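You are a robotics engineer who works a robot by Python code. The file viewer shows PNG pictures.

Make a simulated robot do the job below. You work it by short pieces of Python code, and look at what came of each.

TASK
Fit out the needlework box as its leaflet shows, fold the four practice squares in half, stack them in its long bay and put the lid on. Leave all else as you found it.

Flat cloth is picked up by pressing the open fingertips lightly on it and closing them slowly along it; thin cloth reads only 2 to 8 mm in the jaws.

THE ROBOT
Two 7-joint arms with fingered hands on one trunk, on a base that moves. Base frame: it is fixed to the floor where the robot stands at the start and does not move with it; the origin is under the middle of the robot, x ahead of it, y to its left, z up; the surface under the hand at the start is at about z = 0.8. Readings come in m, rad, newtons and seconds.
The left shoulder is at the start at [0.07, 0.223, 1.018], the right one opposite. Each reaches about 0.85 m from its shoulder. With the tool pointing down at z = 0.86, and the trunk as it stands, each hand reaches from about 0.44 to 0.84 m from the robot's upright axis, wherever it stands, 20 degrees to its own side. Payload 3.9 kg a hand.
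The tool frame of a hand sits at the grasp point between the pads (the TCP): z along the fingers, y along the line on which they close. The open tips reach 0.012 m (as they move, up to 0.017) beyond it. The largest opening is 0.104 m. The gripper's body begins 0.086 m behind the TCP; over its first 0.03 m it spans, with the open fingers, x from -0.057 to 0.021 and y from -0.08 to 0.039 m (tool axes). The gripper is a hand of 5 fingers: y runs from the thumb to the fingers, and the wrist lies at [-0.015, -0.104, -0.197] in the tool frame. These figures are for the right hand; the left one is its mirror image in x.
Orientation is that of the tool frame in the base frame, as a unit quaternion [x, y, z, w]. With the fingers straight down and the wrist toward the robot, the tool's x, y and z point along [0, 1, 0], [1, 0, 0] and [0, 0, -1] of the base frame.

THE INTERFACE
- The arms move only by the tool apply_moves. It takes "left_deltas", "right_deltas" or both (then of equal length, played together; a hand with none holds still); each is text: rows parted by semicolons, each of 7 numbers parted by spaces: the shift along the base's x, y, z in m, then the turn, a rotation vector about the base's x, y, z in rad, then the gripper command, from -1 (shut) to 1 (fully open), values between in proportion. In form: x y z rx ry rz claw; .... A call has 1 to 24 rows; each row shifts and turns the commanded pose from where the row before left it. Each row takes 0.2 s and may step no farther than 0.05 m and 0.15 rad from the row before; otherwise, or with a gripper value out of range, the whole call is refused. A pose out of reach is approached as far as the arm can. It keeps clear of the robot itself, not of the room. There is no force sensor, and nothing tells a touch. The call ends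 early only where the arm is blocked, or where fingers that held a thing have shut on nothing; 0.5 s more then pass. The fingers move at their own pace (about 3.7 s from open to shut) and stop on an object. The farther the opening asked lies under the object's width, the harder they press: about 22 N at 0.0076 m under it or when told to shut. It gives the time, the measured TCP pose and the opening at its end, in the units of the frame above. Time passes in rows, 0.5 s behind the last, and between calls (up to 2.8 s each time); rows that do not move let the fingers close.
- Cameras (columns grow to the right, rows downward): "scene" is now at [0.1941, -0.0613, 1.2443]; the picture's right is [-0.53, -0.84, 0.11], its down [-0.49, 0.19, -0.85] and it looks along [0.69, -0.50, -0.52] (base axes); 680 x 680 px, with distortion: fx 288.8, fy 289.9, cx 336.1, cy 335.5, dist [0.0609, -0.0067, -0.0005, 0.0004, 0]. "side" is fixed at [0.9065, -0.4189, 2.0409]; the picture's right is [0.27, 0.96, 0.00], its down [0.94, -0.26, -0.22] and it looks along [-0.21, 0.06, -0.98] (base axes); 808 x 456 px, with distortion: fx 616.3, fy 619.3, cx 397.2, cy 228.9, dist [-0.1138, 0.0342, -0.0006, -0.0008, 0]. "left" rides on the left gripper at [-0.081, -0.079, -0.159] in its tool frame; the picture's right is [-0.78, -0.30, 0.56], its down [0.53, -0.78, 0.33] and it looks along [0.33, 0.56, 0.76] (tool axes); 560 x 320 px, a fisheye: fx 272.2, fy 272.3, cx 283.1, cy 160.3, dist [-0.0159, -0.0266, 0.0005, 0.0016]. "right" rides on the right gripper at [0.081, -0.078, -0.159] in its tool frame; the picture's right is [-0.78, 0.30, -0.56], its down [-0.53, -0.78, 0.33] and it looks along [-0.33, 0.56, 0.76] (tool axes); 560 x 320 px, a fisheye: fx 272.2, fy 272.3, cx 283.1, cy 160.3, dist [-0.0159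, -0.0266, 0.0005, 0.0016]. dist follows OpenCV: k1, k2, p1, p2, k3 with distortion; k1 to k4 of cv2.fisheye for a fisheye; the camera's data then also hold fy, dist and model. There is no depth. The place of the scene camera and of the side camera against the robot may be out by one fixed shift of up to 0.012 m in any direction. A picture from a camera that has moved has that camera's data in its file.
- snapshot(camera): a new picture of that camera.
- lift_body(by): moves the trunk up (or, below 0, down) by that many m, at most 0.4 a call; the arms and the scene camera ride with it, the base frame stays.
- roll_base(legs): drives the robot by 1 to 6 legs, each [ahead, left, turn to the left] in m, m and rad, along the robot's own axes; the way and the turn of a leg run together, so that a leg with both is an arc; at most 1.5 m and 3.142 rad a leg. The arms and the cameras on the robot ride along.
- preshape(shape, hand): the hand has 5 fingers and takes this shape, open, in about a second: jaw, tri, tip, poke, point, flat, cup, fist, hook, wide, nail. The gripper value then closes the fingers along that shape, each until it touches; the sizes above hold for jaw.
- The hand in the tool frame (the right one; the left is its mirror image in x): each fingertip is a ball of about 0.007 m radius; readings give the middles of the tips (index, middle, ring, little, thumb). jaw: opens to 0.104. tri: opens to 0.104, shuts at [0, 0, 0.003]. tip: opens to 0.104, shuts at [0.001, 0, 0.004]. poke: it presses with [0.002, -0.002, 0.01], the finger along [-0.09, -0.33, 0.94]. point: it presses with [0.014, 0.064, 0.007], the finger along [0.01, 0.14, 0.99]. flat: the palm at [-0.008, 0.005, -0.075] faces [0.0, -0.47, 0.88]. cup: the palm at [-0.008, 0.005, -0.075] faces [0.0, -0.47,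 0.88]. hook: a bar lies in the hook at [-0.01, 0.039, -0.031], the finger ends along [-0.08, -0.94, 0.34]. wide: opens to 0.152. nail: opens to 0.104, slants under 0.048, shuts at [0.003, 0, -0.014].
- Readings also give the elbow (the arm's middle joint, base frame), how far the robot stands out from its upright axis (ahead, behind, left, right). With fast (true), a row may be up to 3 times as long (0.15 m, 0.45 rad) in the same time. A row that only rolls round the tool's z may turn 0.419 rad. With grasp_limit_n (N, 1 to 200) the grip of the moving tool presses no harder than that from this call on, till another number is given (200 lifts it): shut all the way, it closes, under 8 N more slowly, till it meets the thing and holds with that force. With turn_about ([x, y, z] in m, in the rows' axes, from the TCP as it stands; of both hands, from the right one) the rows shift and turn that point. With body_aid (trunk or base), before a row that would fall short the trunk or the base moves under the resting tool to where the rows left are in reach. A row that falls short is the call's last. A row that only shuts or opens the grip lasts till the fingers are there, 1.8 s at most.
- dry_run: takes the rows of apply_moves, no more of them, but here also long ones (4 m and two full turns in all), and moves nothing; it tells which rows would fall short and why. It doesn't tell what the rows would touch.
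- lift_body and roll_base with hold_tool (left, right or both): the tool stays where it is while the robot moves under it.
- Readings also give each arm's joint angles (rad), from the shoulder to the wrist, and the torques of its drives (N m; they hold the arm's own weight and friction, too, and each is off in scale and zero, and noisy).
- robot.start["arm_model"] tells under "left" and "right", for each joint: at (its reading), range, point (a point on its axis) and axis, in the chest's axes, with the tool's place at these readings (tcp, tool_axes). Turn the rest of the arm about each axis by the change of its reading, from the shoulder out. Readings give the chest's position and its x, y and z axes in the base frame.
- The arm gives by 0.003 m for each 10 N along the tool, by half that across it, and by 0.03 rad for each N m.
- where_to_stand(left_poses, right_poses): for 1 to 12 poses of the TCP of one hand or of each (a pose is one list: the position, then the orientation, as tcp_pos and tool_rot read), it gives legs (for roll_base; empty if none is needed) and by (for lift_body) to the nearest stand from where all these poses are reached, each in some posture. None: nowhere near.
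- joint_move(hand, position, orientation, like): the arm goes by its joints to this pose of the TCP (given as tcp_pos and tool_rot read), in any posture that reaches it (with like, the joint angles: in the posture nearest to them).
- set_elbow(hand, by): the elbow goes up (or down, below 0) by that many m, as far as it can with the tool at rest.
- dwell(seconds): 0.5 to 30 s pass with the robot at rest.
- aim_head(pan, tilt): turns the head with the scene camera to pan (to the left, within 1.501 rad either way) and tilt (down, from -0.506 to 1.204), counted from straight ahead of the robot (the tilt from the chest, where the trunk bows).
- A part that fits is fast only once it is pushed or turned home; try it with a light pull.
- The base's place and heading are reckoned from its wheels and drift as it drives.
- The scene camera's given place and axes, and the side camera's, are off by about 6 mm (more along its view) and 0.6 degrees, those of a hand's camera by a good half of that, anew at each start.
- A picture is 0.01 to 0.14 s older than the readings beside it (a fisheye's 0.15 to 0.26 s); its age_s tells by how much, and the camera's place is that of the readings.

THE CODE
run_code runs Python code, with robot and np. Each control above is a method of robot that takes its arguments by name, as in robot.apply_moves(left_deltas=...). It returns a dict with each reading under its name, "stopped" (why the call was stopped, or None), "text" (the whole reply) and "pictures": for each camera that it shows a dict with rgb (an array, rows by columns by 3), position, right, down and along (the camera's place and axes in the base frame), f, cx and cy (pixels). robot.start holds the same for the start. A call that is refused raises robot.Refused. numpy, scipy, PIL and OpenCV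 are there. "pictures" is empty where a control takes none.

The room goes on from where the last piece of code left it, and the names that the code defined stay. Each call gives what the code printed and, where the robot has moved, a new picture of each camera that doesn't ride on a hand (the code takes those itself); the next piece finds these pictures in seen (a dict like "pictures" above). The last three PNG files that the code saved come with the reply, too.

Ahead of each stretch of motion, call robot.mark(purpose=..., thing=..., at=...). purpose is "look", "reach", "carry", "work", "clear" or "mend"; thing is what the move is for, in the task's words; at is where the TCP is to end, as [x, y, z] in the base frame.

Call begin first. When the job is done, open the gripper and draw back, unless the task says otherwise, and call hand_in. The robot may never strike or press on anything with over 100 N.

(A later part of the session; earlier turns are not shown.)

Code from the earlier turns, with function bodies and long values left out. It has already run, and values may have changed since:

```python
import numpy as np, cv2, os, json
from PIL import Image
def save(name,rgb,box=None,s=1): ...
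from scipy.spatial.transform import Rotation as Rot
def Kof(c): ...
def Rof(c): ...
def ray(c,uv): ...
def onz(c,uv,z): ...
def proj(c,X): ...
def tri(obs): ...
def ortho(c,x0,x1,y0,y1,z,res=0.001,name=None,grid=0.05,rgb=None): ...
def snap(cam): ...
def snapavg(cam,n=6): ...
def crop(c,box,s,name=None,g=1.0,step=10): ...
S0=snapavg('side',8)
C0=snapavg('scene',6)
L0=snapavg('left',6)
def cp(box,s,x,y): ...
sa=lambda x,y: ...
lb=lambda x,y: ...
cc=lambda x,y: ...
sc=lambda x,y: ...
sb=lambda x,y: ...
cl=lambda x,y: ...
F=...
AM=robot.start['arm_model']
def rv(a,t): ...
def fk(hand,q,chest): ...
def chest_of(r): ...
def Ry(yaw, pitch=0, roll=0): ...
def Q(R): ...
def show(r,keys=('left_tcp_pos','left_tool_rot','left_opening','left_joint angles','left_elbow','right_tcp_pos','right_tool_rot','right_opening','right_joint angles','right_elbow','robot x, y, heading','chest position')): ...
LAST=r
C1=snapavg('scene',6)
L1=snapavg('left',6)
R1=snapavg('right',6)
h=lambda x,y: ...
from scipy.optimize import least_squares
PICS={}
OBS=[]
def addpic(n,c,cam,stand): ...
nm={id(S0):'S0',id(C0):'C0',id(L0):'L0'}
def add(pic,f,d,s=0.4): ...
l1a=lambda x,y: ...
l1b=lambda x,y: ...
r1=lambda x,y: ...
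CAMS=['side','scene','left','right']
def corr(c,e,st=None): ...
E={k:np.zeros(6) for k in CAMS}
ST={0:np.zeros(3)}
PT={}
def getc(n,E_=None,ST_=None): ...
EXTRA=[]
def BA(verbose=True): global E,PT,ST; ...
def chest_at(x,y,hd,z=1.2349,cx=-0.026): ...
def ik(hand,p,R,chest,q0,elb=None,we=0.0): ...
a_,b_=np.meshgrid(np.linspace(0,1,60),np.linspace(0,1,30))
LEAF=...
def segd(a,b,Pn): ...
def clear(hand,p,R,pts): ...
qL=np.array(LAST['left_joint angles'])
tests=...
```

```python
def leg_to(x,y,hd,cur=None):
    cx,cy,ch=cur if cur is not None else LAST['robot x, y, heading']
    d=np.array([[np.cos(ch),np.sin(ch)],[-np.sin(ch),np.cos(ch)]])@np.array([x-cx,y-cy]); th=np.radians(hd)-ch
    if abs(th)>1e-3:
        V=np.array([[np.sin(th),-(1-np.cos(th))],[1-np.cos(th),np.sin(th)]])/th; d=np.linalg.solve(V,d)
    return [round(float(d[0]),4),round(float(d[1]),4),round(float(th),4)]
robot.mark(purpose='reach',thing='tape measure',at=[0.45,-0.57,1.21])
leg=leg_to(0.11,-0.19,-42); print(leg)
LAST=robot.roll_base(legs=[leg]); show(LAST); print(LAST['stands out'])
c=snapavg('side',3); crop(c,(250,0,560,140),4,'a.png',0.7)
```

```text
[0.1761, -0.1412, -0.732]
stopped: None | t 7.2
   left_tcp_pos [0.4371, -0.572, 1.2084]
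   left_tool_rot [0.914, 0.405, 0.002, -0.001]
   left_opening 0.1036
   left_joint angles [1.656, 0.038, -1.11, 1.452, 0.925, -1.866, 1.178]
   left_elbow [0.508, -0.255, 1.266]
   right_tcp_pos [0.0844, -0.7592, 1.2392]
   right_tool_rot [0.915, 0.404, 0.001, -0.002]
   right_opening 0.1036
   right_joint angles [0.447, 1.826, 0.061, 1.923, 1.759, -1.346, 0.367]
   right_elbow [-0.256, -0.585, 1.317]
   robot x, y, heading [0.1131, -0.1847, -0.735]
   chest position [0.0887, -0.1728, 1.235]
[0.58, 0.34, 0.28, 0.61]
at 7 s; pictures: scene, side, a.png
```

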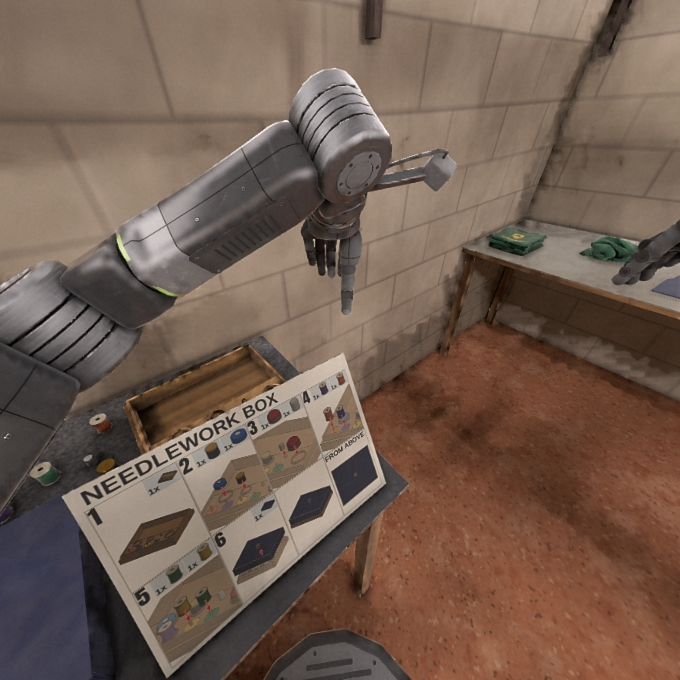

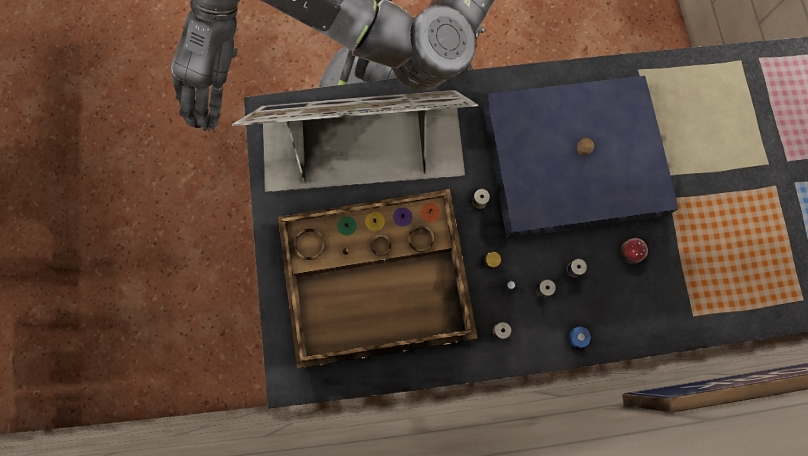

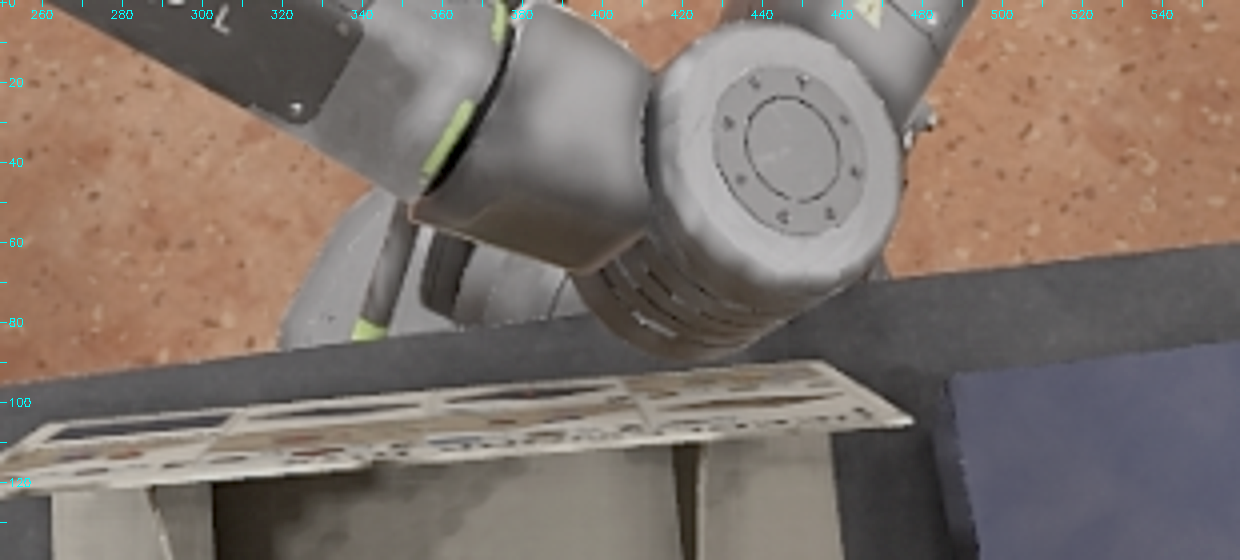

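```python
robot.mark(purpose='look',thing='parts and table edge',at=[0.437,-0.572,1.208])
LAST=robot.aim_head(pan=0.6,tilt=1.1)
c=snapavg('scene',3); ortho(c,-0.05,0.6,-0.6,0.3,0.8,0.001,'a.png')
```

```text
at 9 s; pictures: scene, side, a.png
```

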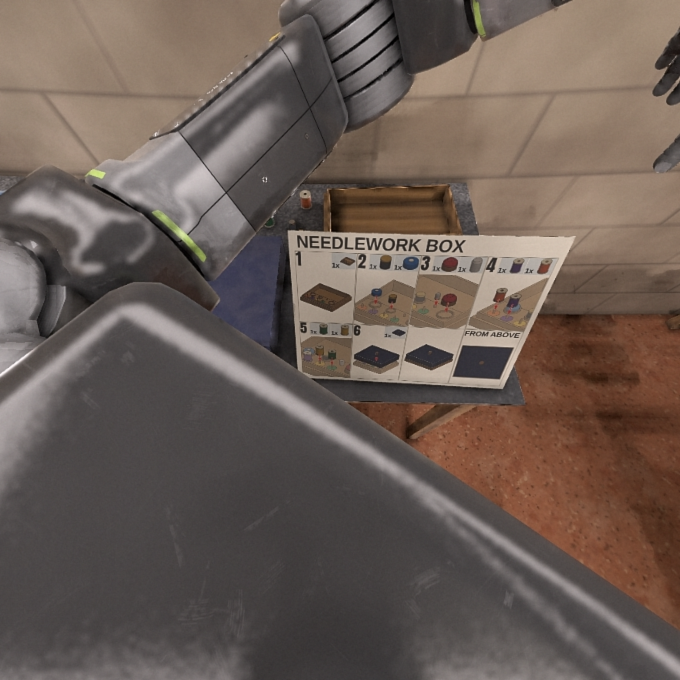

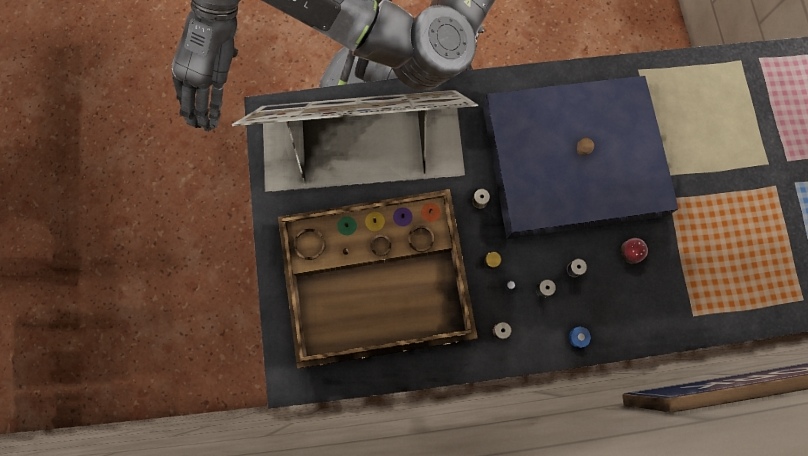

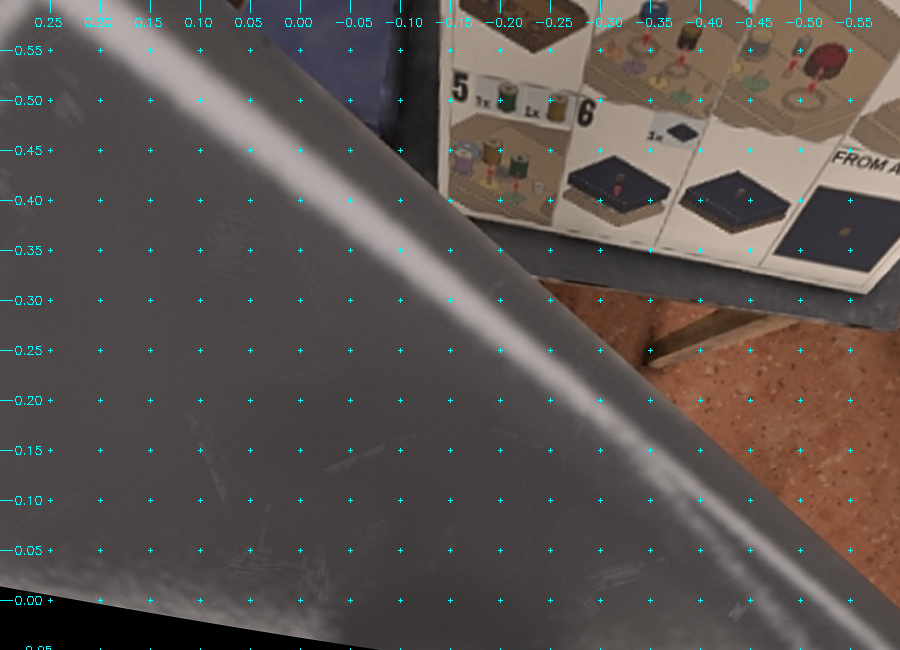

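```python
for z in (1.27,1.30,1.33): print(z,onz(c,(135,283),z),onz(c,(500,515),z))
print(c['position'])
robot.mark(purpose='reach',thing='tape measure',at=[0.48,-0.585,1.21])
LAST=robot.roll_base(legs=[leg_to(0.157,-0.2,-42)]); show(LAST)
```

```text
1.27 [ 0.2953 -0.0947  1.27  ] [ 0.1564 -0.2596  1.27  ]
1.3 [ 0.2695 -0.1167  1.3   ] [ 0.1605 -0.2462  1.3   ]
1.33 [ 0.2438 -0.1386  1.33  ] [ 0.1645 -0.2327  1.33  ]
[ 0.1753 -0.197   1.4097]
stopped: None | t 10.2
   left_tcp_pos [0.4803, -0.5868, 1.2087]
   left_tool_rot [0.914, 0.406, 0.002, -0.001]
   left_opening 0.1036
   left_joint angles [1.658, 0.038, -1.11, 1.452, 0.925, -1.866, 1.178]
   left_elbow [0.551, -0.27, 1.267]
   right_tcp_pos [0.128, -0.7746, 1.2394]
   right_tool_rot [0.914, 0.405, 0.001, -0.002]
   right_opening 0.1036
   right_joint angles [0.447, 1.826, 0.061, 1.923, 1.759, -1.347, 0.367]
   right_elbow [-0.213, -0.601, 1.317]
   robot x, y, heading [0.1553, -0.2078, -0.736]
   chest position [0.1314, -0.1879, 1.235]
at 10 s; pictures: scene, side
```

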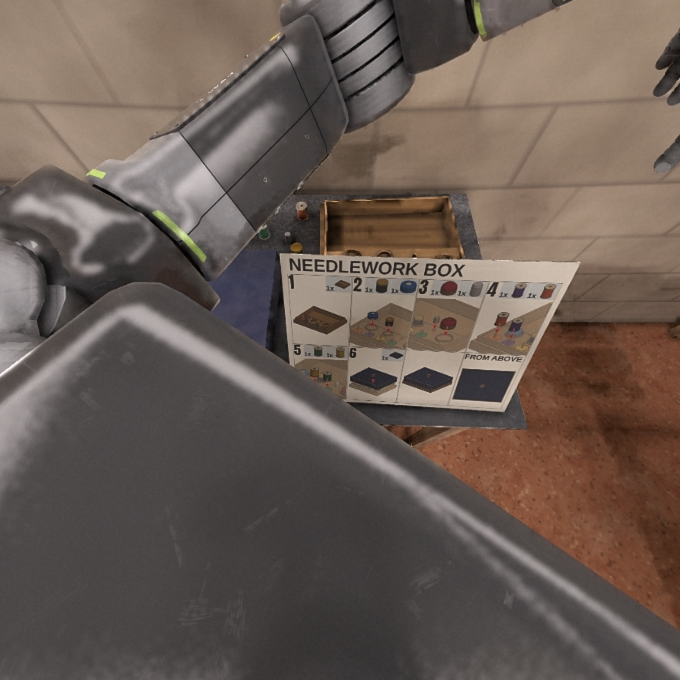

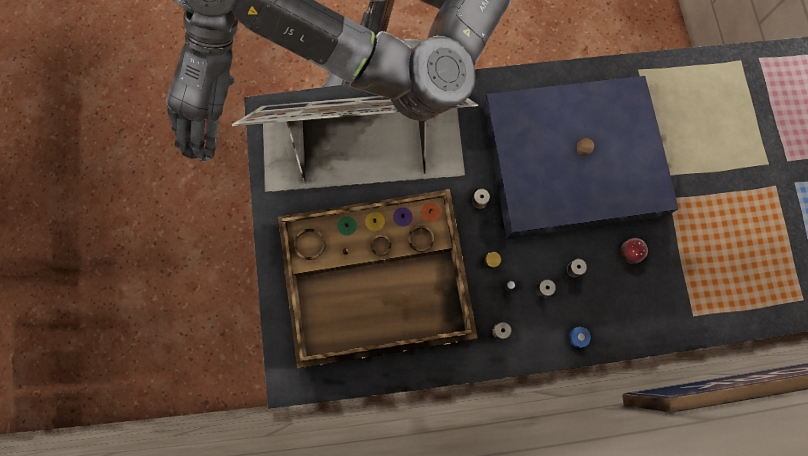

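```python
from scipy.spatial.transform import Slerp
from scipy.interpolate import PchipInterpolator
CMD={}
def sync(hand,r=None,g=None):
    r=r or LAST
    CMD[hand]=[np.array(r[hand+'_tcp_pos'],float),Rot.from_quat(r[hand+'_tool_rot']).as_matrix(), CMD[hand][2] if (g is None and hand in CMD) else (1.0 if g is None else g)]
def gv(w): return float(np.clip(2*w/0.104-1,-1,1))
def plan(hand,wps,v=0.04,w=0.13,n=None,ease=True):
    p0,R0_,g0=CMD[hand]; Ps=[p0];Rs=[R0_];Gs=[g0]
    for wp in wps:
        Ps.append(np.array(wp[0],float) if wp[0] is not None else Ps[-1]); Rs.append(wp[1] if len(wp)>1 and wp[1] is not None else Rs[-1]); Gs.append(wp[2] if len(wp)>2 and wp[2] is not None else Gs[-1])
    L=[max(np.linalg.norm(Ps[i+1]-Ps[i])/v,Rot.from_matrix(Rs[i+1]@Rs[i].T).magnitude()/w,1e-3) for i in range(len(wps))]
    s=np.r_[0,np.cumsum(L)]
    fp=PchipInterpolator(s,np.array(Ps)); fr=Slerp(s,Rot.from_matrix(np.array(Rs)))
    N=n or max(1,int(np.ceil(s[-1]*(1.15 if ease else 1))))
    while True:
        u=np.linspace(0,1,N+1)
        if ease and N>3: u=0.7*u+0.3*(0.5-0.5*np.cos(np.pi*u))
        t=np.clip(u*s[-1],0,s[-1]); pp=fp(t); rr=fr(t); gg=np.interp(t,s,Gs)
        dp=np.diff(pp,axis=0); dr=(rr[1:]*rr[:-1].inv()).as_rotvec()
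        if np.linalg.norm(dp,axis=1).max()<0.0495 and np.linalg.norm(dr,axis=1).max()<0.148: break
        N+=1
    return np.c_[dp,dr,gg[1:]],[Ps[-1],Rs[-1],Gs[-1]]
def txt(rows): return '; '.join(' '.join('%.5f'%x for x in r) for r in rows)
def brief(r,hand):
    p=np.array(r[hand+'_tcp_pos']); Rm=Rot.from_quat(r[hand+'_tool_rot']).as_matrix()
    print(hand,'t%.1f'%r['clock'],'stop',r['stopped'],'tcp',p,'err mm',np.round((p-CMD[hand][0])*1000,1),'rot err deg',np.round(np.degrees(Rot.from_matrix(Rm@CMD[hand][1].T).as_rotvec()),2),'open',r[hand+'_opening'],'elb',r[hand+'_elbow'],'q',np.round(r[hand+'_joint angles'],2))
def run(rowsd,**kw):
    global LAST
    n=len(next(iter(rowsd.values())))
    for i in range(0,n,24):
        LAST=robot.apply_moves(**{h+'_deltas':txt(v[i:i+24]) for h,v in rowsd.items()},**kw)
        if LAST['stopped']: print('STOPPED',LAST['stopped']); print(LAST['text'][:600]); return False
    return True
def move(hand,wps,v=0.04,w=0.13,n=None,ease=True,dry=False,**kw):
    rows,end=plan(hand,wps,v,w,n,ease)
    if dry:
        print(len(rows),robot.dry_run(**{hand+'_deltas':txt(rows[:24])})['text']); return
    ok=run({hand:rows},**kw); CMD[hand]=end; brief(LAST,hand)
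    if not ok: sync(hand); raise RuntimeError('stopped')
    return LAST
sync('left',g=1.0); sync('right',g=1.0)
addpic('C2',snapavg('scene',4),'scene',1)
addpic('L2',snapavg('left',4),'left',1)
wps=[([0.64,-0.46,1.17],Ry(-60),gv(0.08)),([0.70,-0.36,1.03],Ry(-85),gv(0.05))]
move('left',wps,dry=True)
robot.mark(purpose='reach',thing='needle case',at=[0.758,-0.176,0.828])
move('left',wps)
print(LAST['left_fingertips'])
addpic('L3',snapavg('left',5),'left',1); save('a.png',PICS['L3']['c']['rgb'],None,2.5)
```

```text
12 every row is in reach
left fingertips at the last pose, as now bent (base frame): [[0.7, -0.417, 1.026], [0.717, -0.416, 1.025], [0.734, -0.416, 1.029], [0.749, -0.412, 1.048], [0.696, -0.3, 1.027]]
left t13.8 stop None tcp [ 0.701  -0.3588  1.0289] err mm [ 1.   1.2 -1.1] rot err deg [ 0.   -0.11  0.04] open 0.05 elb [0.623, 0.034, 1.17] q [ 1.18  1.01 -1.06  1.7   1.47 -1.12 -0.14]
[[-0.0062, 0.0317, 0.0038], [0.0119, 0.0318, 0.0045], [0.027, 0.0329, 0.0008], [0.0421, 0.034, -0.0119], [0.0006, -0.0335, 0.0026]]
at 14 s; pictures: scene, side, a.png
```

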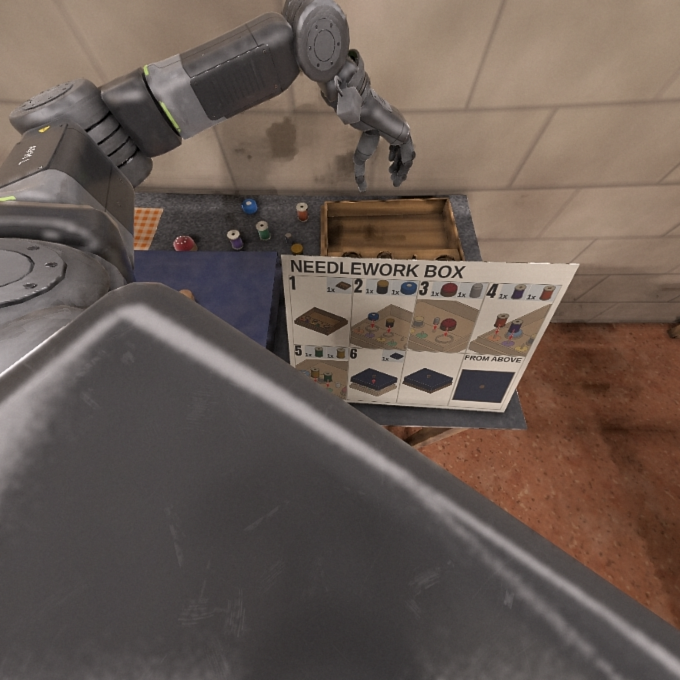

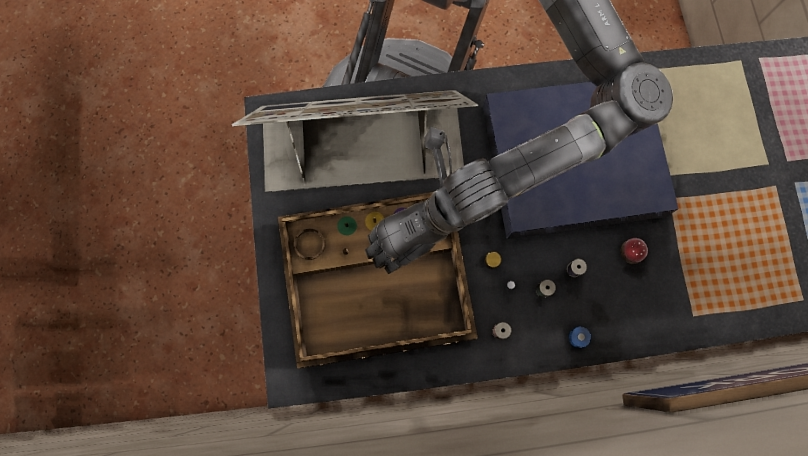

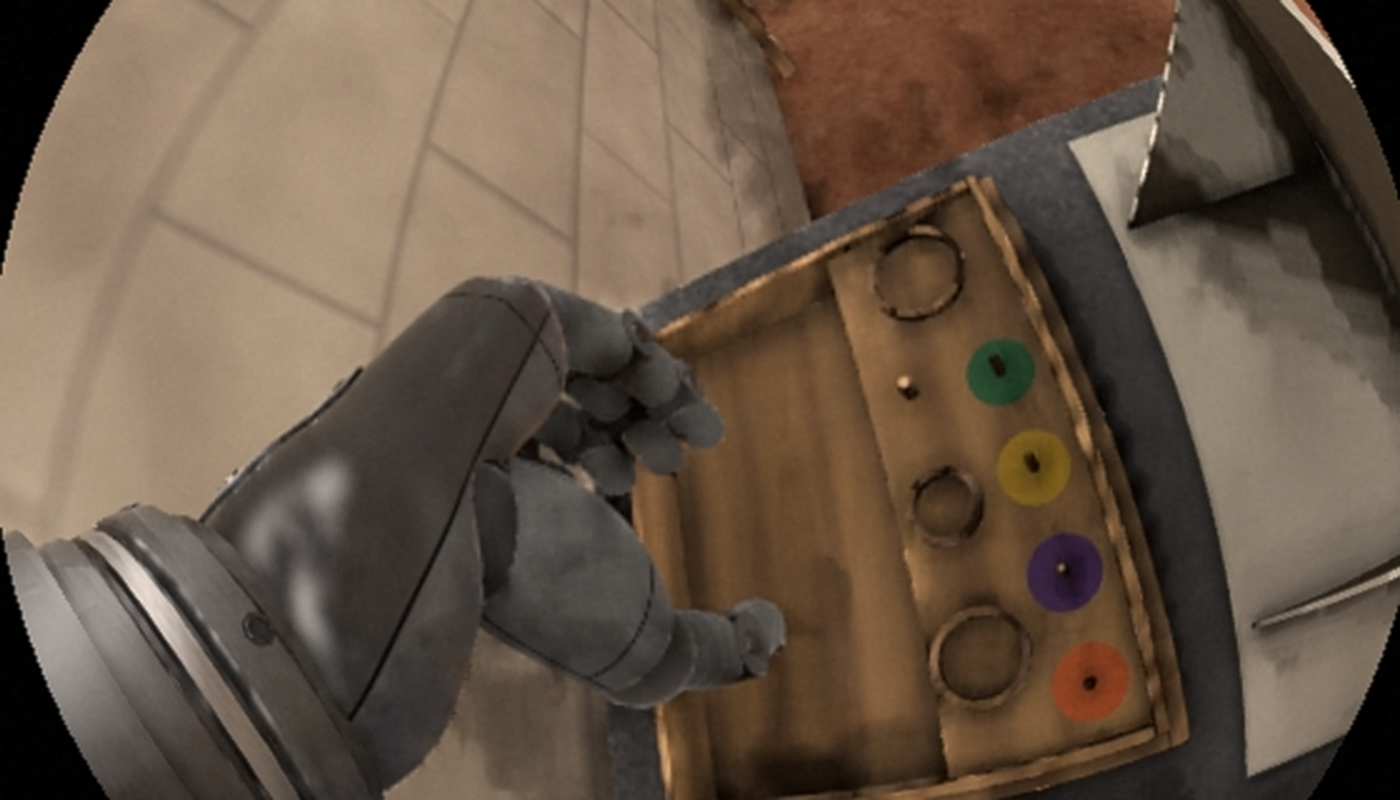

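```python
from scipy.ndimage import map_coordinates, gaussian_filter, gaussian_filter1d
def samp(c,X,img=None):
    uv=proj(c,X.reshape(-1,3)); im=c['rgb'].astype(float) if img is None else img
    if im.ndim==2: im=im[...,None]
    o=np.stack([map_coordinates(im[...,k],[uv[:,1],uv[:,0]],order=3,mode='nearest') for k in range(im.shape[2])],-1)
    return o.reshape(X.shape[:-1]+(-1,))
def circ(c,X,r,srch=0.004,fixr=False,sign=0,chroma=False,arc=None,band=0.0025,B=None,ret=False):
    # horizontal (or B-plane) circle near X; returns centre, radius, rms, inlier share
    X=np.array(X,float); B=np.eye(3) if B is None else B
    im=c['rgb'].astype(float)
    if chroma: im=255*im/(im.sum(2,keepdims=True)+30)
    res=0.0002; H=r+srch+band+0.002; g=np.arange(-H,H,res); U,V=np.meshgrid(g,g,indexing='ij')
    pt=samp(c,X+U[...,None]*B[:,0]+V[...,None]*B[:,1],im)
    pt=gaussian_filter(pt,(1.5,1.5,0)); gu,gw=np.gradient(pt,axis=(0,1))
    th=np.radians(np.arange(0,360,4.) if arc is None else np.concatenate([np.arange(a,b,3.) for a,b in arc])); cs,sn=np.cos(th),np.sin(th)
    def gr(u,v,rr):
        iu=((u+rr*cs)+H)/res; iv=((v+rr*sn)+H)/res
        G=np.stack([map_coordinates(gu[...,k],[iu,iv],order=1,mode='nearest')*cs+map_coordinates(gw[...,k],[iu,iv],order=1,mode='nearest')*sn for k in range(pt.shape[2])],-1)
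        return np.linalg.norm(G,axis=-1) if sign==0 else np.maximum(sign*G.mean(-1),0)
    o=np.arange(-srch,srch+1e-6,max(0.0005,srch/12)); UU,VV=np.meshgrid(o,o,indexing='ij')
    sc_=np.sqrt(gr(UU.reshape(-1,1),VV.reshape(-1,1),r)).mean(1); k=sc_.argmax(); u,v=UU.ravel()[k],VV.ravel()[k]; rr=r
    for it in range(3):
        d=np.arange(-band,band+1e-9,0.0001)/(1+it*0.5); G=gr(u,v,(rr+d)[:,None]); k=G.argmax(0); m=G.max(0); ok=(k>0)&(k<len(d)-1)&(m>0.3*np.median(m))
        eu=u+(rr+d[k])*cs; ev=v+(rr+d[k])*sn
        f=lambda x:np.hypot(eu[ok]-x[0],ev[ok]-x[1])-(r if fixr else x[2])
        s=least_squares(f,[u,v,rr],loss='cauchy',f_scale=0.0003,x_scale=0.001); u,v=s.x[:2]; rr=r if fixr else s.x[2]
    e=np.abs(f(s.x)); C=X+u*B[:,0]+v*B[:,1]
    out=(C,rr,float(np.median(e)),float((e<0.0006).sum()/len(th)))
    return out+((X+eu[ok,None]*B[:,0]+ev[ok,None]*B[:,1]),) if ret else out
def setobs(pic,k,uv,s):
    global OBS
    OBS=[o for o in OBS if not(o[0]==pic and o[1]==k)]+[(pic,k,np.array(uv,float),s)]
def obs_circ(pic,k,r,s=0.2,minq=0.6,**kw):
    ST.setdefault(PICS[pic]['stand'],np.zeros(3)); c=getc(pic); uv=proj(c,PT[k])
    if not(8<uv[0]<c['rgb'].shape[1]-8 and 8<uv[1]<c['rgb'].shape[0]-8): return
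    C,rr,e,q=circ(c,PT[k],r,**kw); print(pic,k,'d mm',np.round((C-PT[k])[:2]*1000,1),'r %.4f e %.4f q %.2f'%(rr,e,q), '' if q>=minq else 'SKIP')
    if q>=minq: setobs(pic,k,proj(c,C),s)
for pic in('S0','L1','L3'):
    for k in('dO','dP','dY','dG'): obs_circ(pic,k,0.0195,srch=0.012 if pic=='L3' else 0.003,chroma=True)
for pic in('S0','L0','L1','R1'):
    for k in('yel','org','grn','pur'): obs_circ(pic,k,0.0155,srch=0.002,sign=-1,s=0.25)
crop(PICS['L3']['c'],(320,60,490,320),5,'a.png',0.7)
crop(PICS['L2']['c'],(0,0,560,320),2.5,'b.png',0.8,step=20)
```

```text
S0 dO d mm [-0.  -0.1] r 0.0193 e 0.0003 q 0.78 
S0 dP d mm [ 0.3 -0.1] r 0.0188 e 0.0002 q 0.99 
S0 dY d mm [0.8 2.6] r 0.0194 e 0.0002 q 0.62 
S0 dG d mm [ 0.1 -0.2] r 0.0186 e 0.0001 q 0.99 
L1 dO d mm [0.7 0.3] r 0.0195 e 0.0004 q 0.67 
L1 dP d mm [-0.   0.4] r 0.0184 e 0.0002 q 0.91 
L1 dY d mm [-1.6 -3. ] r 0.0196 e 0.0004 q 0.58 SKIP
L1 dG d mm [-0.6  0.2] r 0.0180 e 0.0001 q 0.87 
L3 dO d mm [-6.8 -2. ] r 0.0195 e 0.0001 q 0.91 
L3 dP d mm [-7.1 -1.9] r 0.0189 e 0.0001 q 1.00 
L3 dY d mm [-7.2 -3.4] r 0.0195 e 0.0003 q 0.54 SKIP
L3 dG d mm [-8.3 -2. ] r 0.0187 e 0.0001 q 0.98 
S0 yel d mm [ 0.1 -0.6] r 0.0159 e 0.0001 q 1.00 
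S0 org d mm [0.  0.2] r 0.0157 e 0.0001 q 0.92 
S0 grn d mm [0.5 0.4] r 0.0157 e 0.0001 q 0.98 
S0 pur d mm [0.3 0.1] r 0.0158 e 0.0002 q 0.91 
L0 yel d mm [-0.2 -0.2] r 0.0159 e 0.0003 q 0.99 
L0 org d mm [0.3 0.7] r 0.0159 e 0.0005 q 0.43 SKIP
L0 grn d mm [-0.9 -0.7] r 0.0150 e 0.0002 q 0.46 SKIP
L0 pur d mm [1.  0.7] r 0.0157 e 0.0003 q 0.61 
L1 yel d mm [-0.1 -0.4] r 0.0158 e 0.0002 q 0.94 
L1 org d mm [-0.9  1.1] r 0.0166 e 0.0002 q 0.66 
L1 grn d mm [-0.9  0.3] r 0.0167 e 0.0004 q 0.43 SKIP
L1 pur d mm [-1.1 -0.1] r 0.0160 e 0.0004 q 0.56 SKIP
R1 yel d mm [ 2.8 -1.3] r 0.0155 e 0.0002 q 0.43 SKIP
R1 org d mm [-2.  0.] r 0.0163 e 0.0003 q 0.61 
R1 grn d mm [-0.   0.1] r 0.0161 e 0.0002 q 0.69 
R1 pur d mm [-1.2 -0.6] r 0.0170 e 0.0003 q 0.62
at 14 s; pictures: a.png, b.png
```

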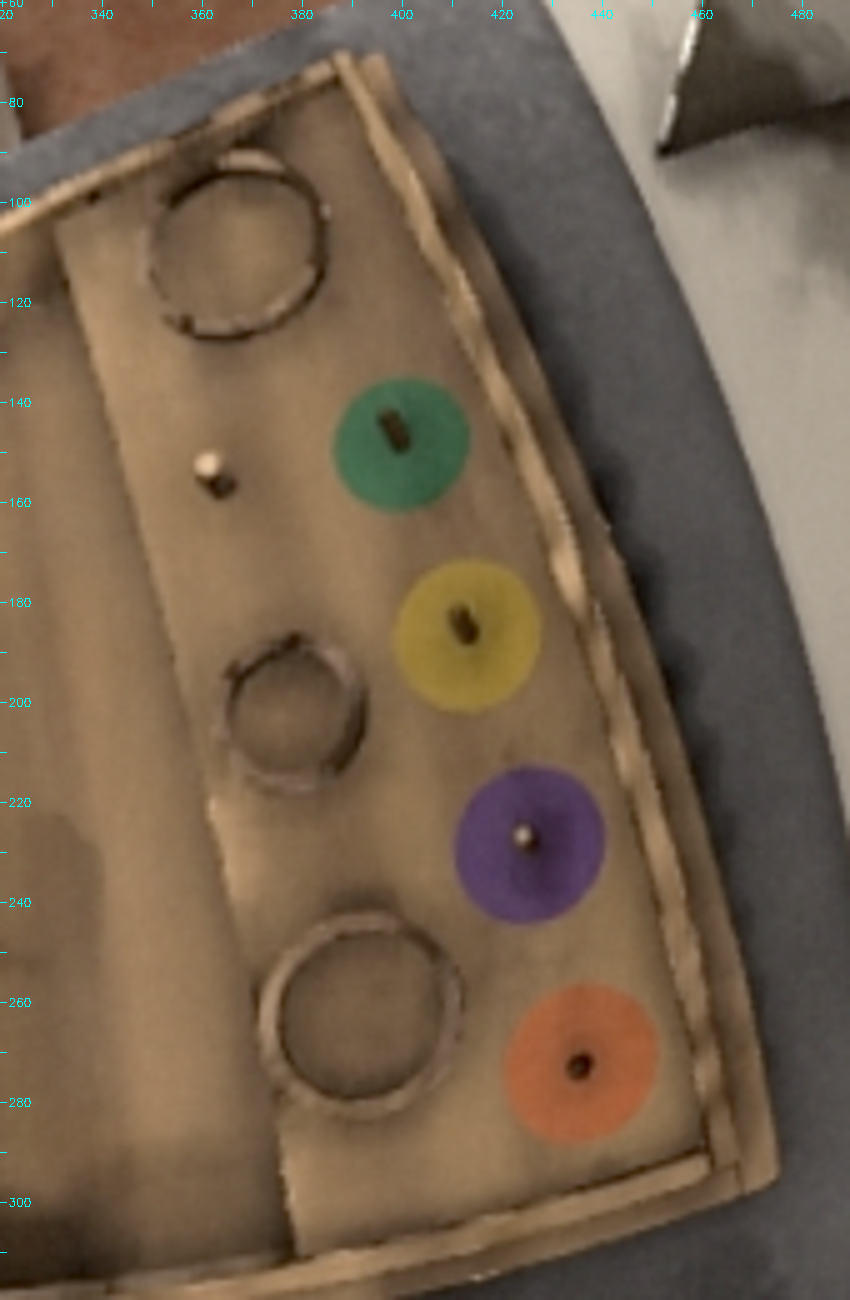

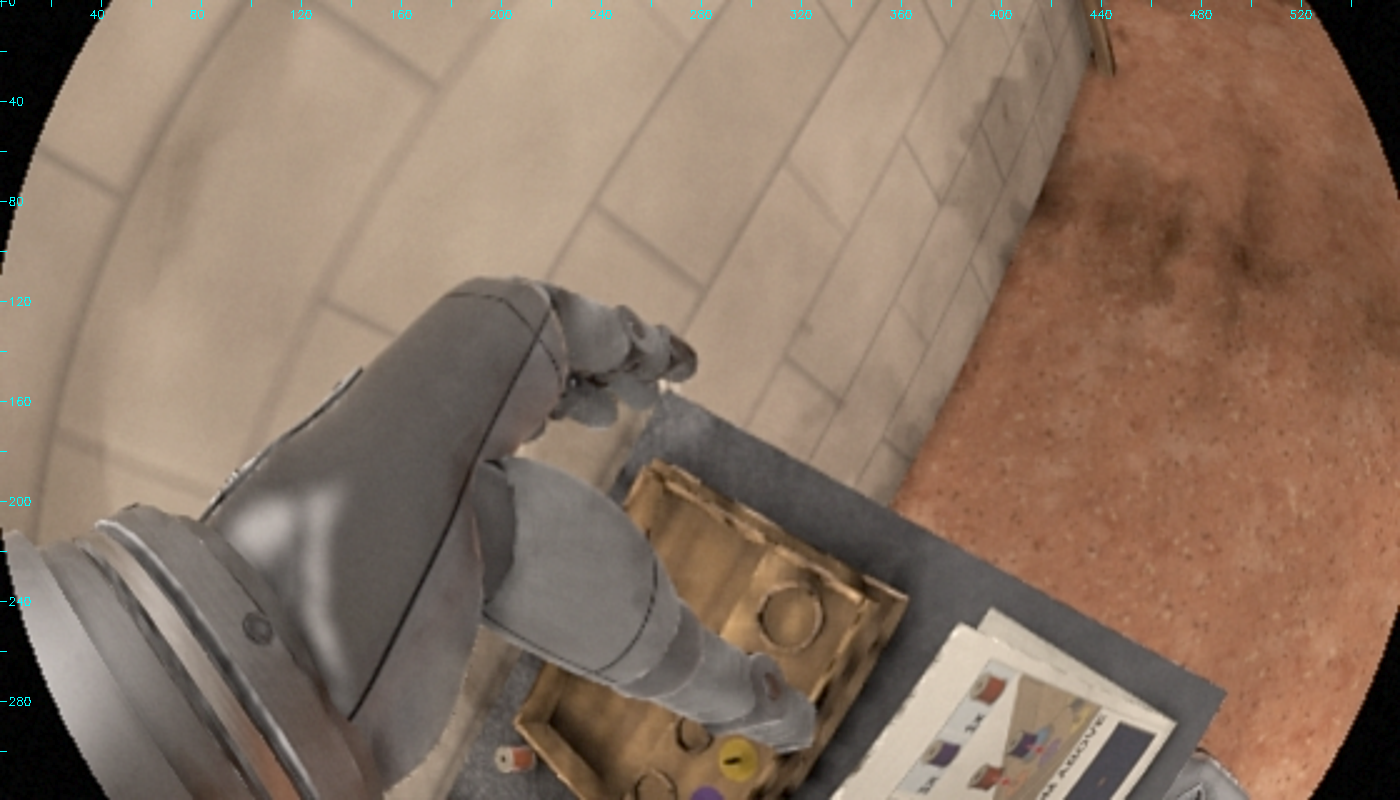

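```python
add2=lambda pic,f,d,s=0.4:[setobs(pic,k,f(*p),s) for k,p in d.items()]
add2('S0',sb,dict(dY=(550,232)),0.3)
add2('L1',l1b,dict(org=(812,141)),0.3); add2('L0',lb,dict(pur=(157,552)),0.3)
add2('R1',r1,dict(org=(654,210),grn=(423,153),pur=(288,105)),0.4)
l3=lambda x,y:cp((320,60),5,x,y)
add2('L3',l3,dict(dY=(468,636),rT=(362,1015),rC=(295,714),rP=(238,245),post=(208,464)),0.4)
add2('L3',l3,dict(pO=(581,1066),pP=(524,834),pY=(461,615),pG=(390,420)),0.5)
add2('L3',l3,dict(bNR=(348,50),bNL=(740,1165),deckR=(58,225),deckL=(297,1258)),1.2)
BA()
STAND=1
def W2B(p,s=None):
    st=ST[STAND if s is None else s]; Z=Rot.from_euler('z',st[2]).as_matrix(); o=np.array([0.2,0,0])
    return Z.T@(np.array(p,float)-o-np.array([st[0],st[1],0]))+o
def B2W(p,s=None):
    st=ST[STAND if s is None else s]; Z=Rot.from_euler('z',st[2]).as_matrix(); o=np.array([0.2,0,0])
    return Z@(np.array(p,float)-o)+o+np.array([st[0],st[1],0])
print(W2B(PT['case']))
p=W2B(PT['case']); 
move('left',[([0.74,-0.24,0.96],Ry(-82)),([p[0],p[1],0.895],Ry(-80),gv(0.044))])
addpic('L4',snapavg('left',5),'left',1); save('a.png',PICS['L4']['c']['rgb'],None,2.5)
```

```text
side [ 0.451   2.2924 -1.3772] [ 0.036   0.081  -0.0348]
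scene [ 0.707  14.6154  5.9201] [-0.2073 -0.2734  0.1379]
left [-0.9373 -0.6495 -1.3604] [-0.0188  0.1156 -0.094 ]
right [-0.1428  0.7414  0.8302] [ 0.069  -0.0298  0.0797]
{0: array([0., 0., 0.]), 1: array([ 0.005 , -0.0011,  0.0077])}
C0 rms 0.34 []
L0 rms 0.26 []
S0 rms 0.44 []
L1 rms 0.48 []
R1 rms 0.58 []
C1 rms 0.63 [('bFR', np.float64(1.7))]
L3 rms 0.52 []
[ 0.7517 -0.1794  0.8302]
left t16.3 stop None tcp [ 0.7526 -0.1779  0.8942] err mm [ 0.9  1.5 -0.8] rot err deg [-0.25  0.21 -0.24] open 0.0452 elb [0.569, 0.151, 1.184] q [ 0.72  1.39 -1.05  1.62  1.83 -0.7  -0.69]
at 16 s; pictures: scene, side, a.png
```

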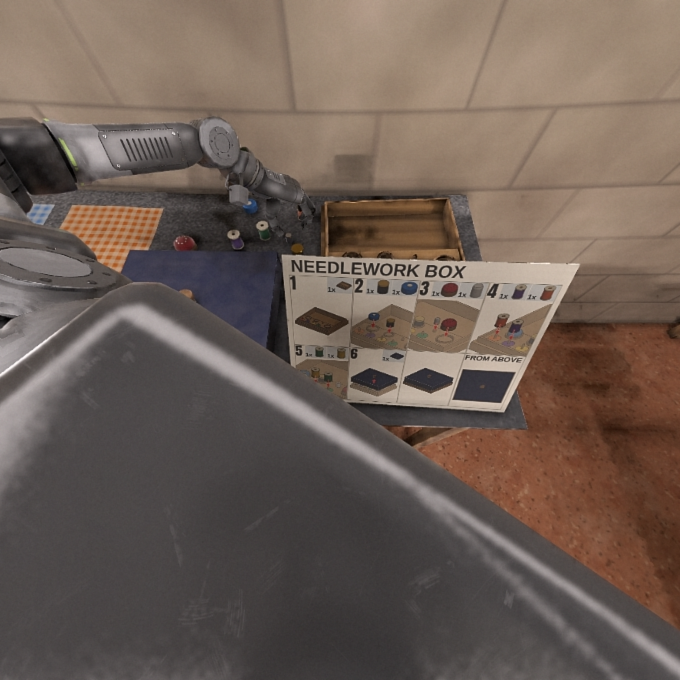

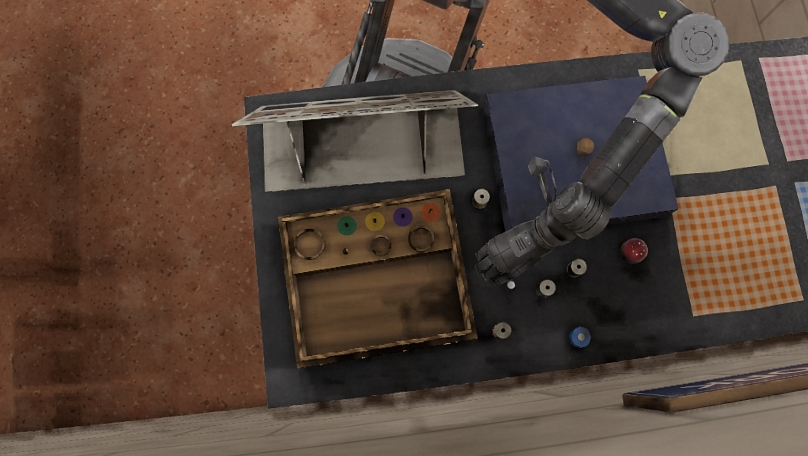

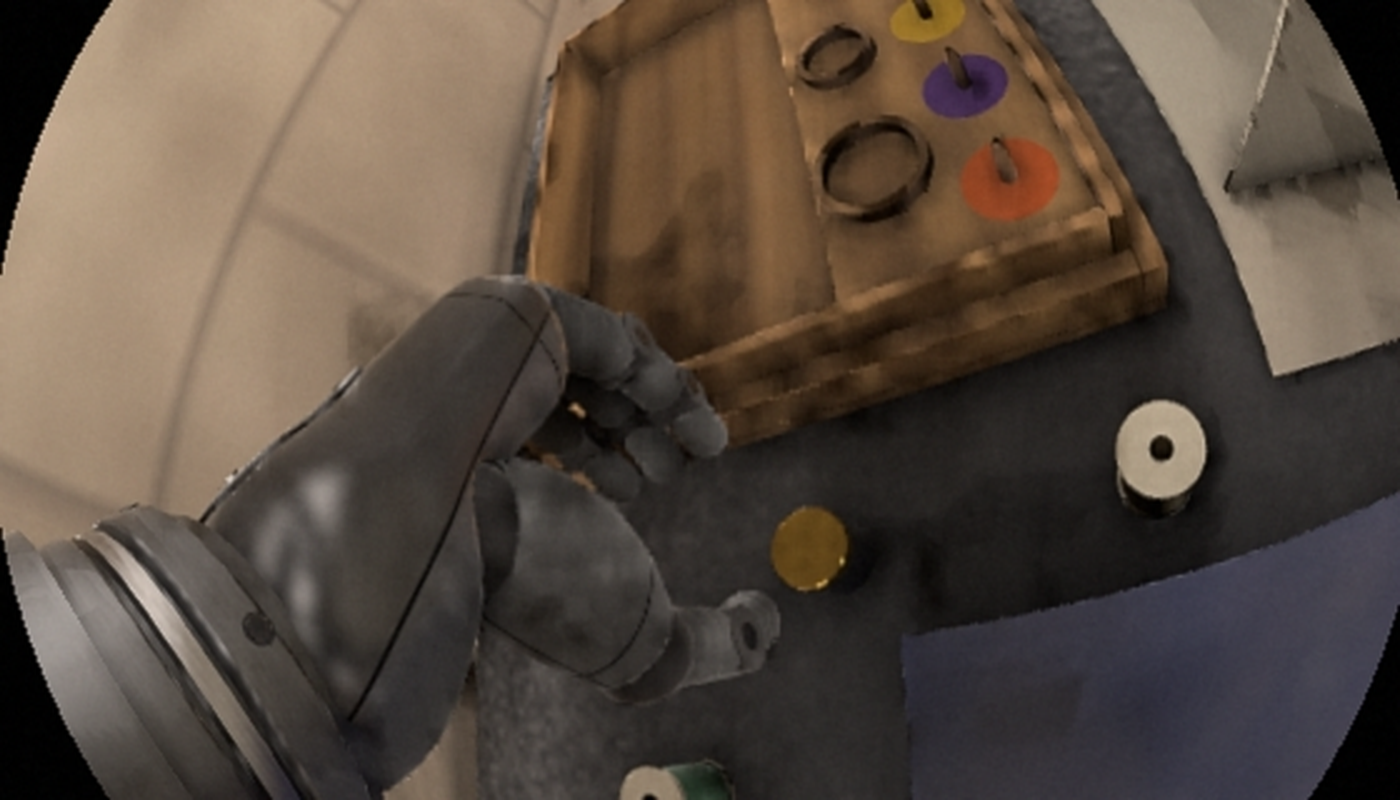

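```python
for k in('dO','dP'): obs_circ('L4',k,0.019,srch=0.004,chroma=True)
obs_circ('L4','yel',0.0158,srch=0.004,sign=-1); obs_circ('L4','case',0.0155,srch=0.004,sign=-1)
BA(); print(W2B(PT['case']),PT['case'],PT['yel'],PT['dO'])
def overlay(c,box,s,pts=(),circles=(),name='a.png',g=0.6,lines=()):
    a=crop(c,box,s,None,g,step=20); T=lambda uv:(np.array(uv)-np.array(box[:2])+0.5)*s-0.5
    for X in pts: cv2.drawMarker(a,tuple(np.round(T(proj(c,X))).astype(int)),(0,255,0),cv2.MARKER_CROSS,9,1)
    for ci in circles:
        X,r=ci[:2]; B=ci[2] if len(ci)>2 else np.eye(3)
        t=np.radians(np.arange(0,360,10)); uv=T(proj(c,np.array(X)+r*(np.cos(t)[:,None]*B[:,0]+np.sin(t)[:,None]*B[:,1])))
        for u in uv: cv2.circle(a,tuple(np.round(u).astype(int)),1,(0,255,255),-1)
    for ln in lines:
        ln=np.array(ln,float)
        for i in range(len(ln)-1):
            uv=T(proj(c,np.linspace(ln[i],ln[i+1],25)))
            for u in uv: cv2.circle(a,tuple(np.round(u).astype(int)),1,(255,0,255),-1)
    if name: Image.fromarray(a).save(name)
    return a
def pose(r,hand): return np.array(r[hand+'_tcp_pos']),Rot.from_quat(r[hand+'_tool_rot']).as_matrix()
def camB(c,cam): return corr(c,E[cam])
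p,R=pose(LAST,'left'); c=camB(PICS['L4']['c'],'left')
tips=np.array(LAST['left_fingertips'])@R.T+p
Bc=Rof(c).T
cs_=W2B(PT['case'])
overlay(c,(220,130,380,290),6,circles=[(t,0.007,Bc) for t in tips]+[(cs_,0.0155),(cs_-[0,0,0.03],0.0145)],g=0.5)
crop(c,(300,0,480,140),7,'b.png',0.6)
```

```text
L4 dO d mm [ 0.2 -2.7] r 0.0196 e 0.0002 q 0.93 
L4 dP d mm [ 0.2 -3.6] r 0.0192 e 0.0001 q 0.94 
L4 yel d mm [ 0.3 -2. ] r 0.0158 e 0.0001 q 0.99 
L4 case d mm [ 1.  -1.9] r 0.0155 e 0.0002 q 0.93 
side [-0.2719 -0.6931  4.6569] [0.1018 0.1271 0.1185]
scene [ 1.004  13.3174  6.3104] [-0.2154 -0.2134  0.2444]
left [-1.3657 -0.7593 -2.9788] [0.013  0.1387 0.0997]
right [-0.9526  0.5828  0.5886] [ 0.0402 -0.0767  0.2016]
{0: array([0., 0., 0.]), 1: array([ 0.0017, -0.0016,  0.0085])}
C0 rms 0.44 []
L0 rms 0.28 []
S0 rms 0.45 []
L1 rms 0.51 []
R1 rms 0.58 []
C1 rms 0.66 [('bFR', np.float64(1.7))]
L3 rms 0.56 []
L4 rms 0.08 []
[ 0.7512 -0.1797  0.8347] [ 0.7544 -0.1767  0.8347] [ 0.6268 -0.1614  0.8415] [ 0.6334 -0.272   0.8537]
at 16 s; pictures: a.png, b.png
```

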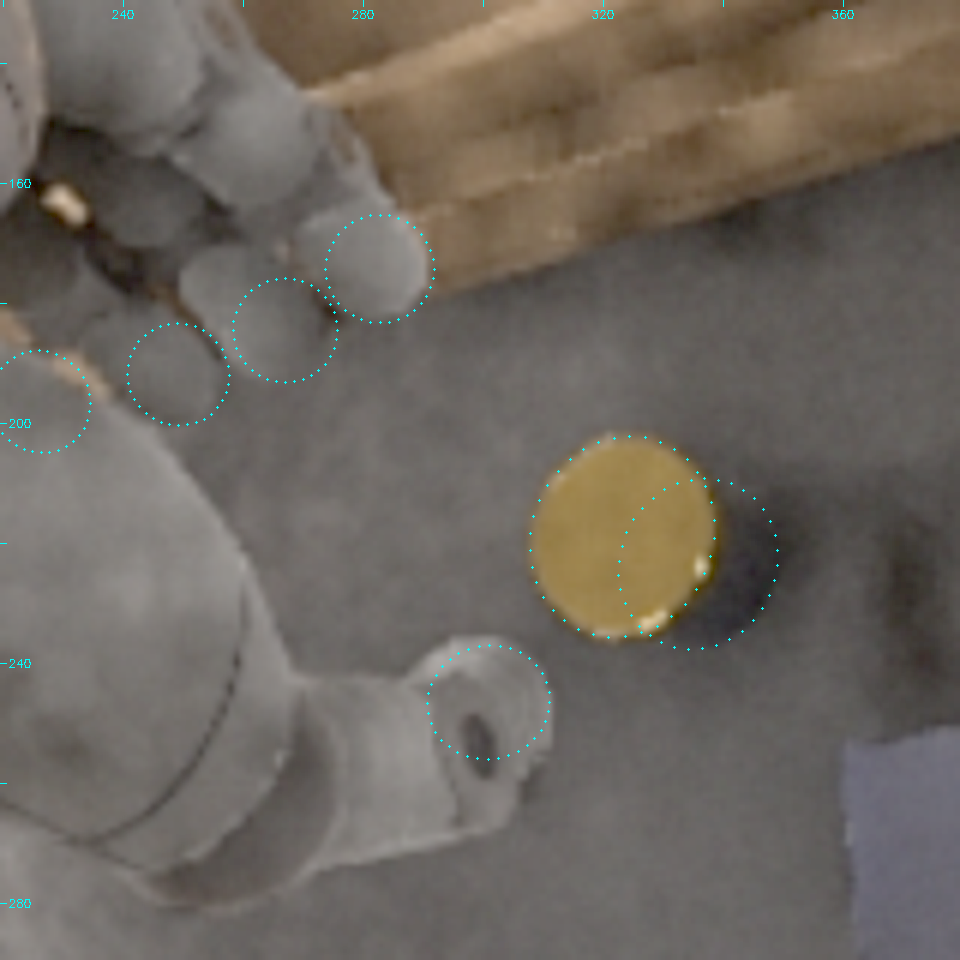

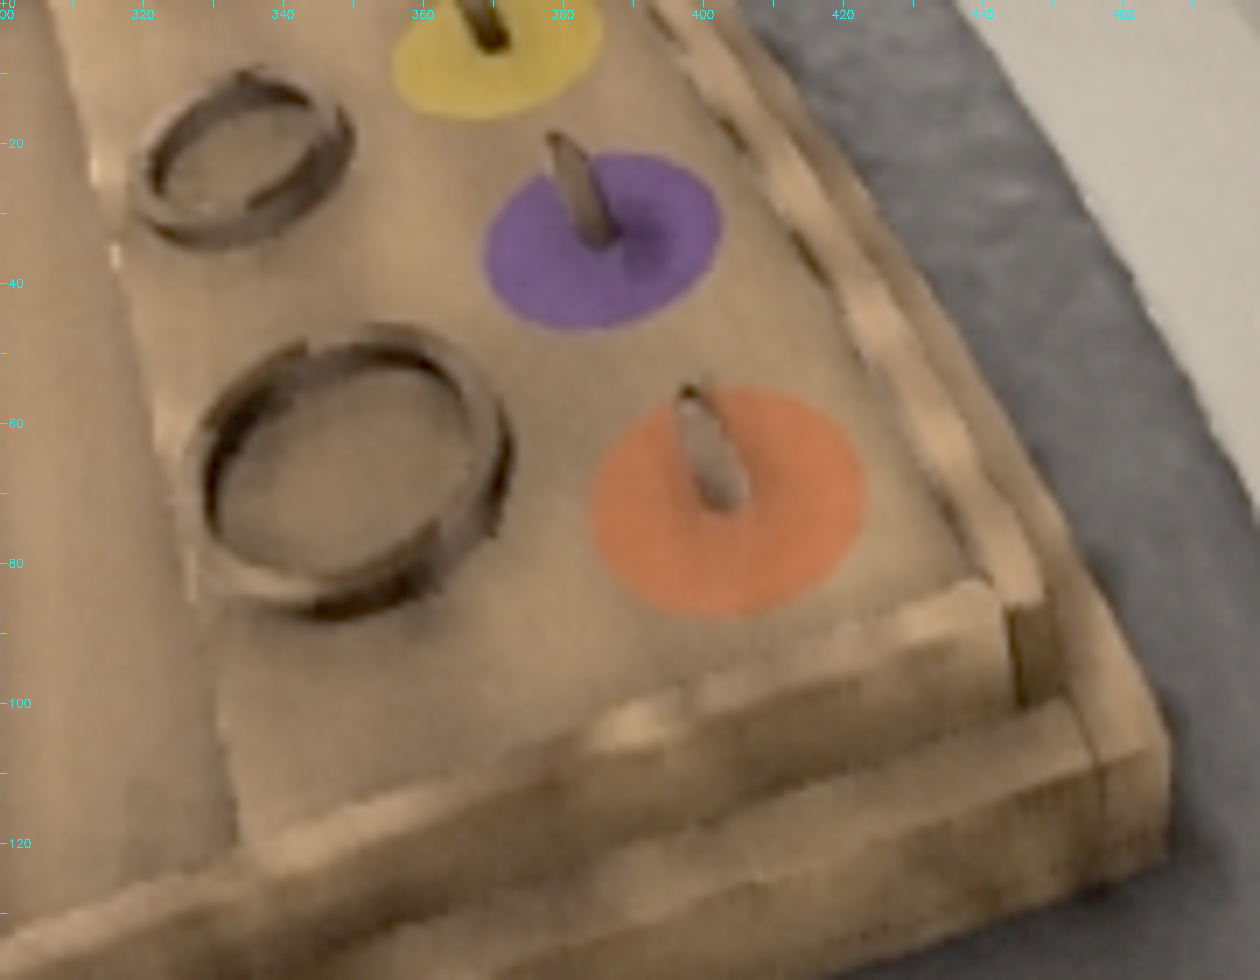

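```python
CMD['left'][0]=CMD['left'][0]+np.array([0.0009,0.0013,-0.0009])
def grip(hand,w,**kw):
    global LAST
    g=gv(w); CMD[hand][2]=g
    LAST=robot.apply_moves(**{hand+'_deltas':'0 0 0 0 0 0 %.4f'%g},**kw); brief(LAST,hand); print('   tips',LAST[hand+'_fingertips'])
R=Ry(-80); g=W2B(PT['case'])-R@np.array([0.002,-0.0005,0]); g[2]=0.8275
robot.mark(purpose='reach',thing='needle case',at=g.tolist())
move('left',[(g,R)],v=0.025)
addpic('L5',snapavg('left',4),'left',1)
grip('left',0.021)
G1=snapavg('left',4)
p,R=pose(LAST,'left'); tips=np.array(LAST['left_fingertips'])@R.T+p; cs_=W2B(PT['case'])
a=overlay(camB(PICS['L5']['c'],'left'),(220,130,360,280),5,circles=[(cs_,0.0155),(cs_-[0,0,0.03],0.0145)],g=0.5,name=None)
b=overlay(camB(G1,'left'),(220,130,360,280),5,circles=[(t,0.007,Bc) for t in tips]+[(cs_,0.0155)],g=0.5,name=None)
Image.fromarray(np.hstack([a,b])).save('a.png')
```

```text
left t17.7 stop None tcp [ 0.7494 -0.1809  0.8273] err mm [ 0.1 -0.3 -0.2] rot err deg [-0.25  0.21 -0.24] open 0.0452 elb [0.575, 0.134, 1.158] q [ 0.71  1.3  -1.17  1.52  1.87 -0.58 -0.8 ]
left t19.4 stop None tcp [ 0.7493 -0.1807  0.8274] err mm [-0.  -0.1 -0.1] rot err deg [-0.25  0.21 -0.24] open 0.0236 elb [0.575, 0.134, 1.158] q [ 0.71  1.3  -1.17  1.52  1.87 -0.58 -0.8 ]
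   tips [[-0.007, 0.0184, 0.0045], [0.0109, 0.0208, 0.0032], [0.0265, 0.0137, 0.0], [0.043, 0.0157, -0.0116], [-0.0006, -0.0184, 0.0015]]
at 19 s; pictures: scene, side, a.png
```

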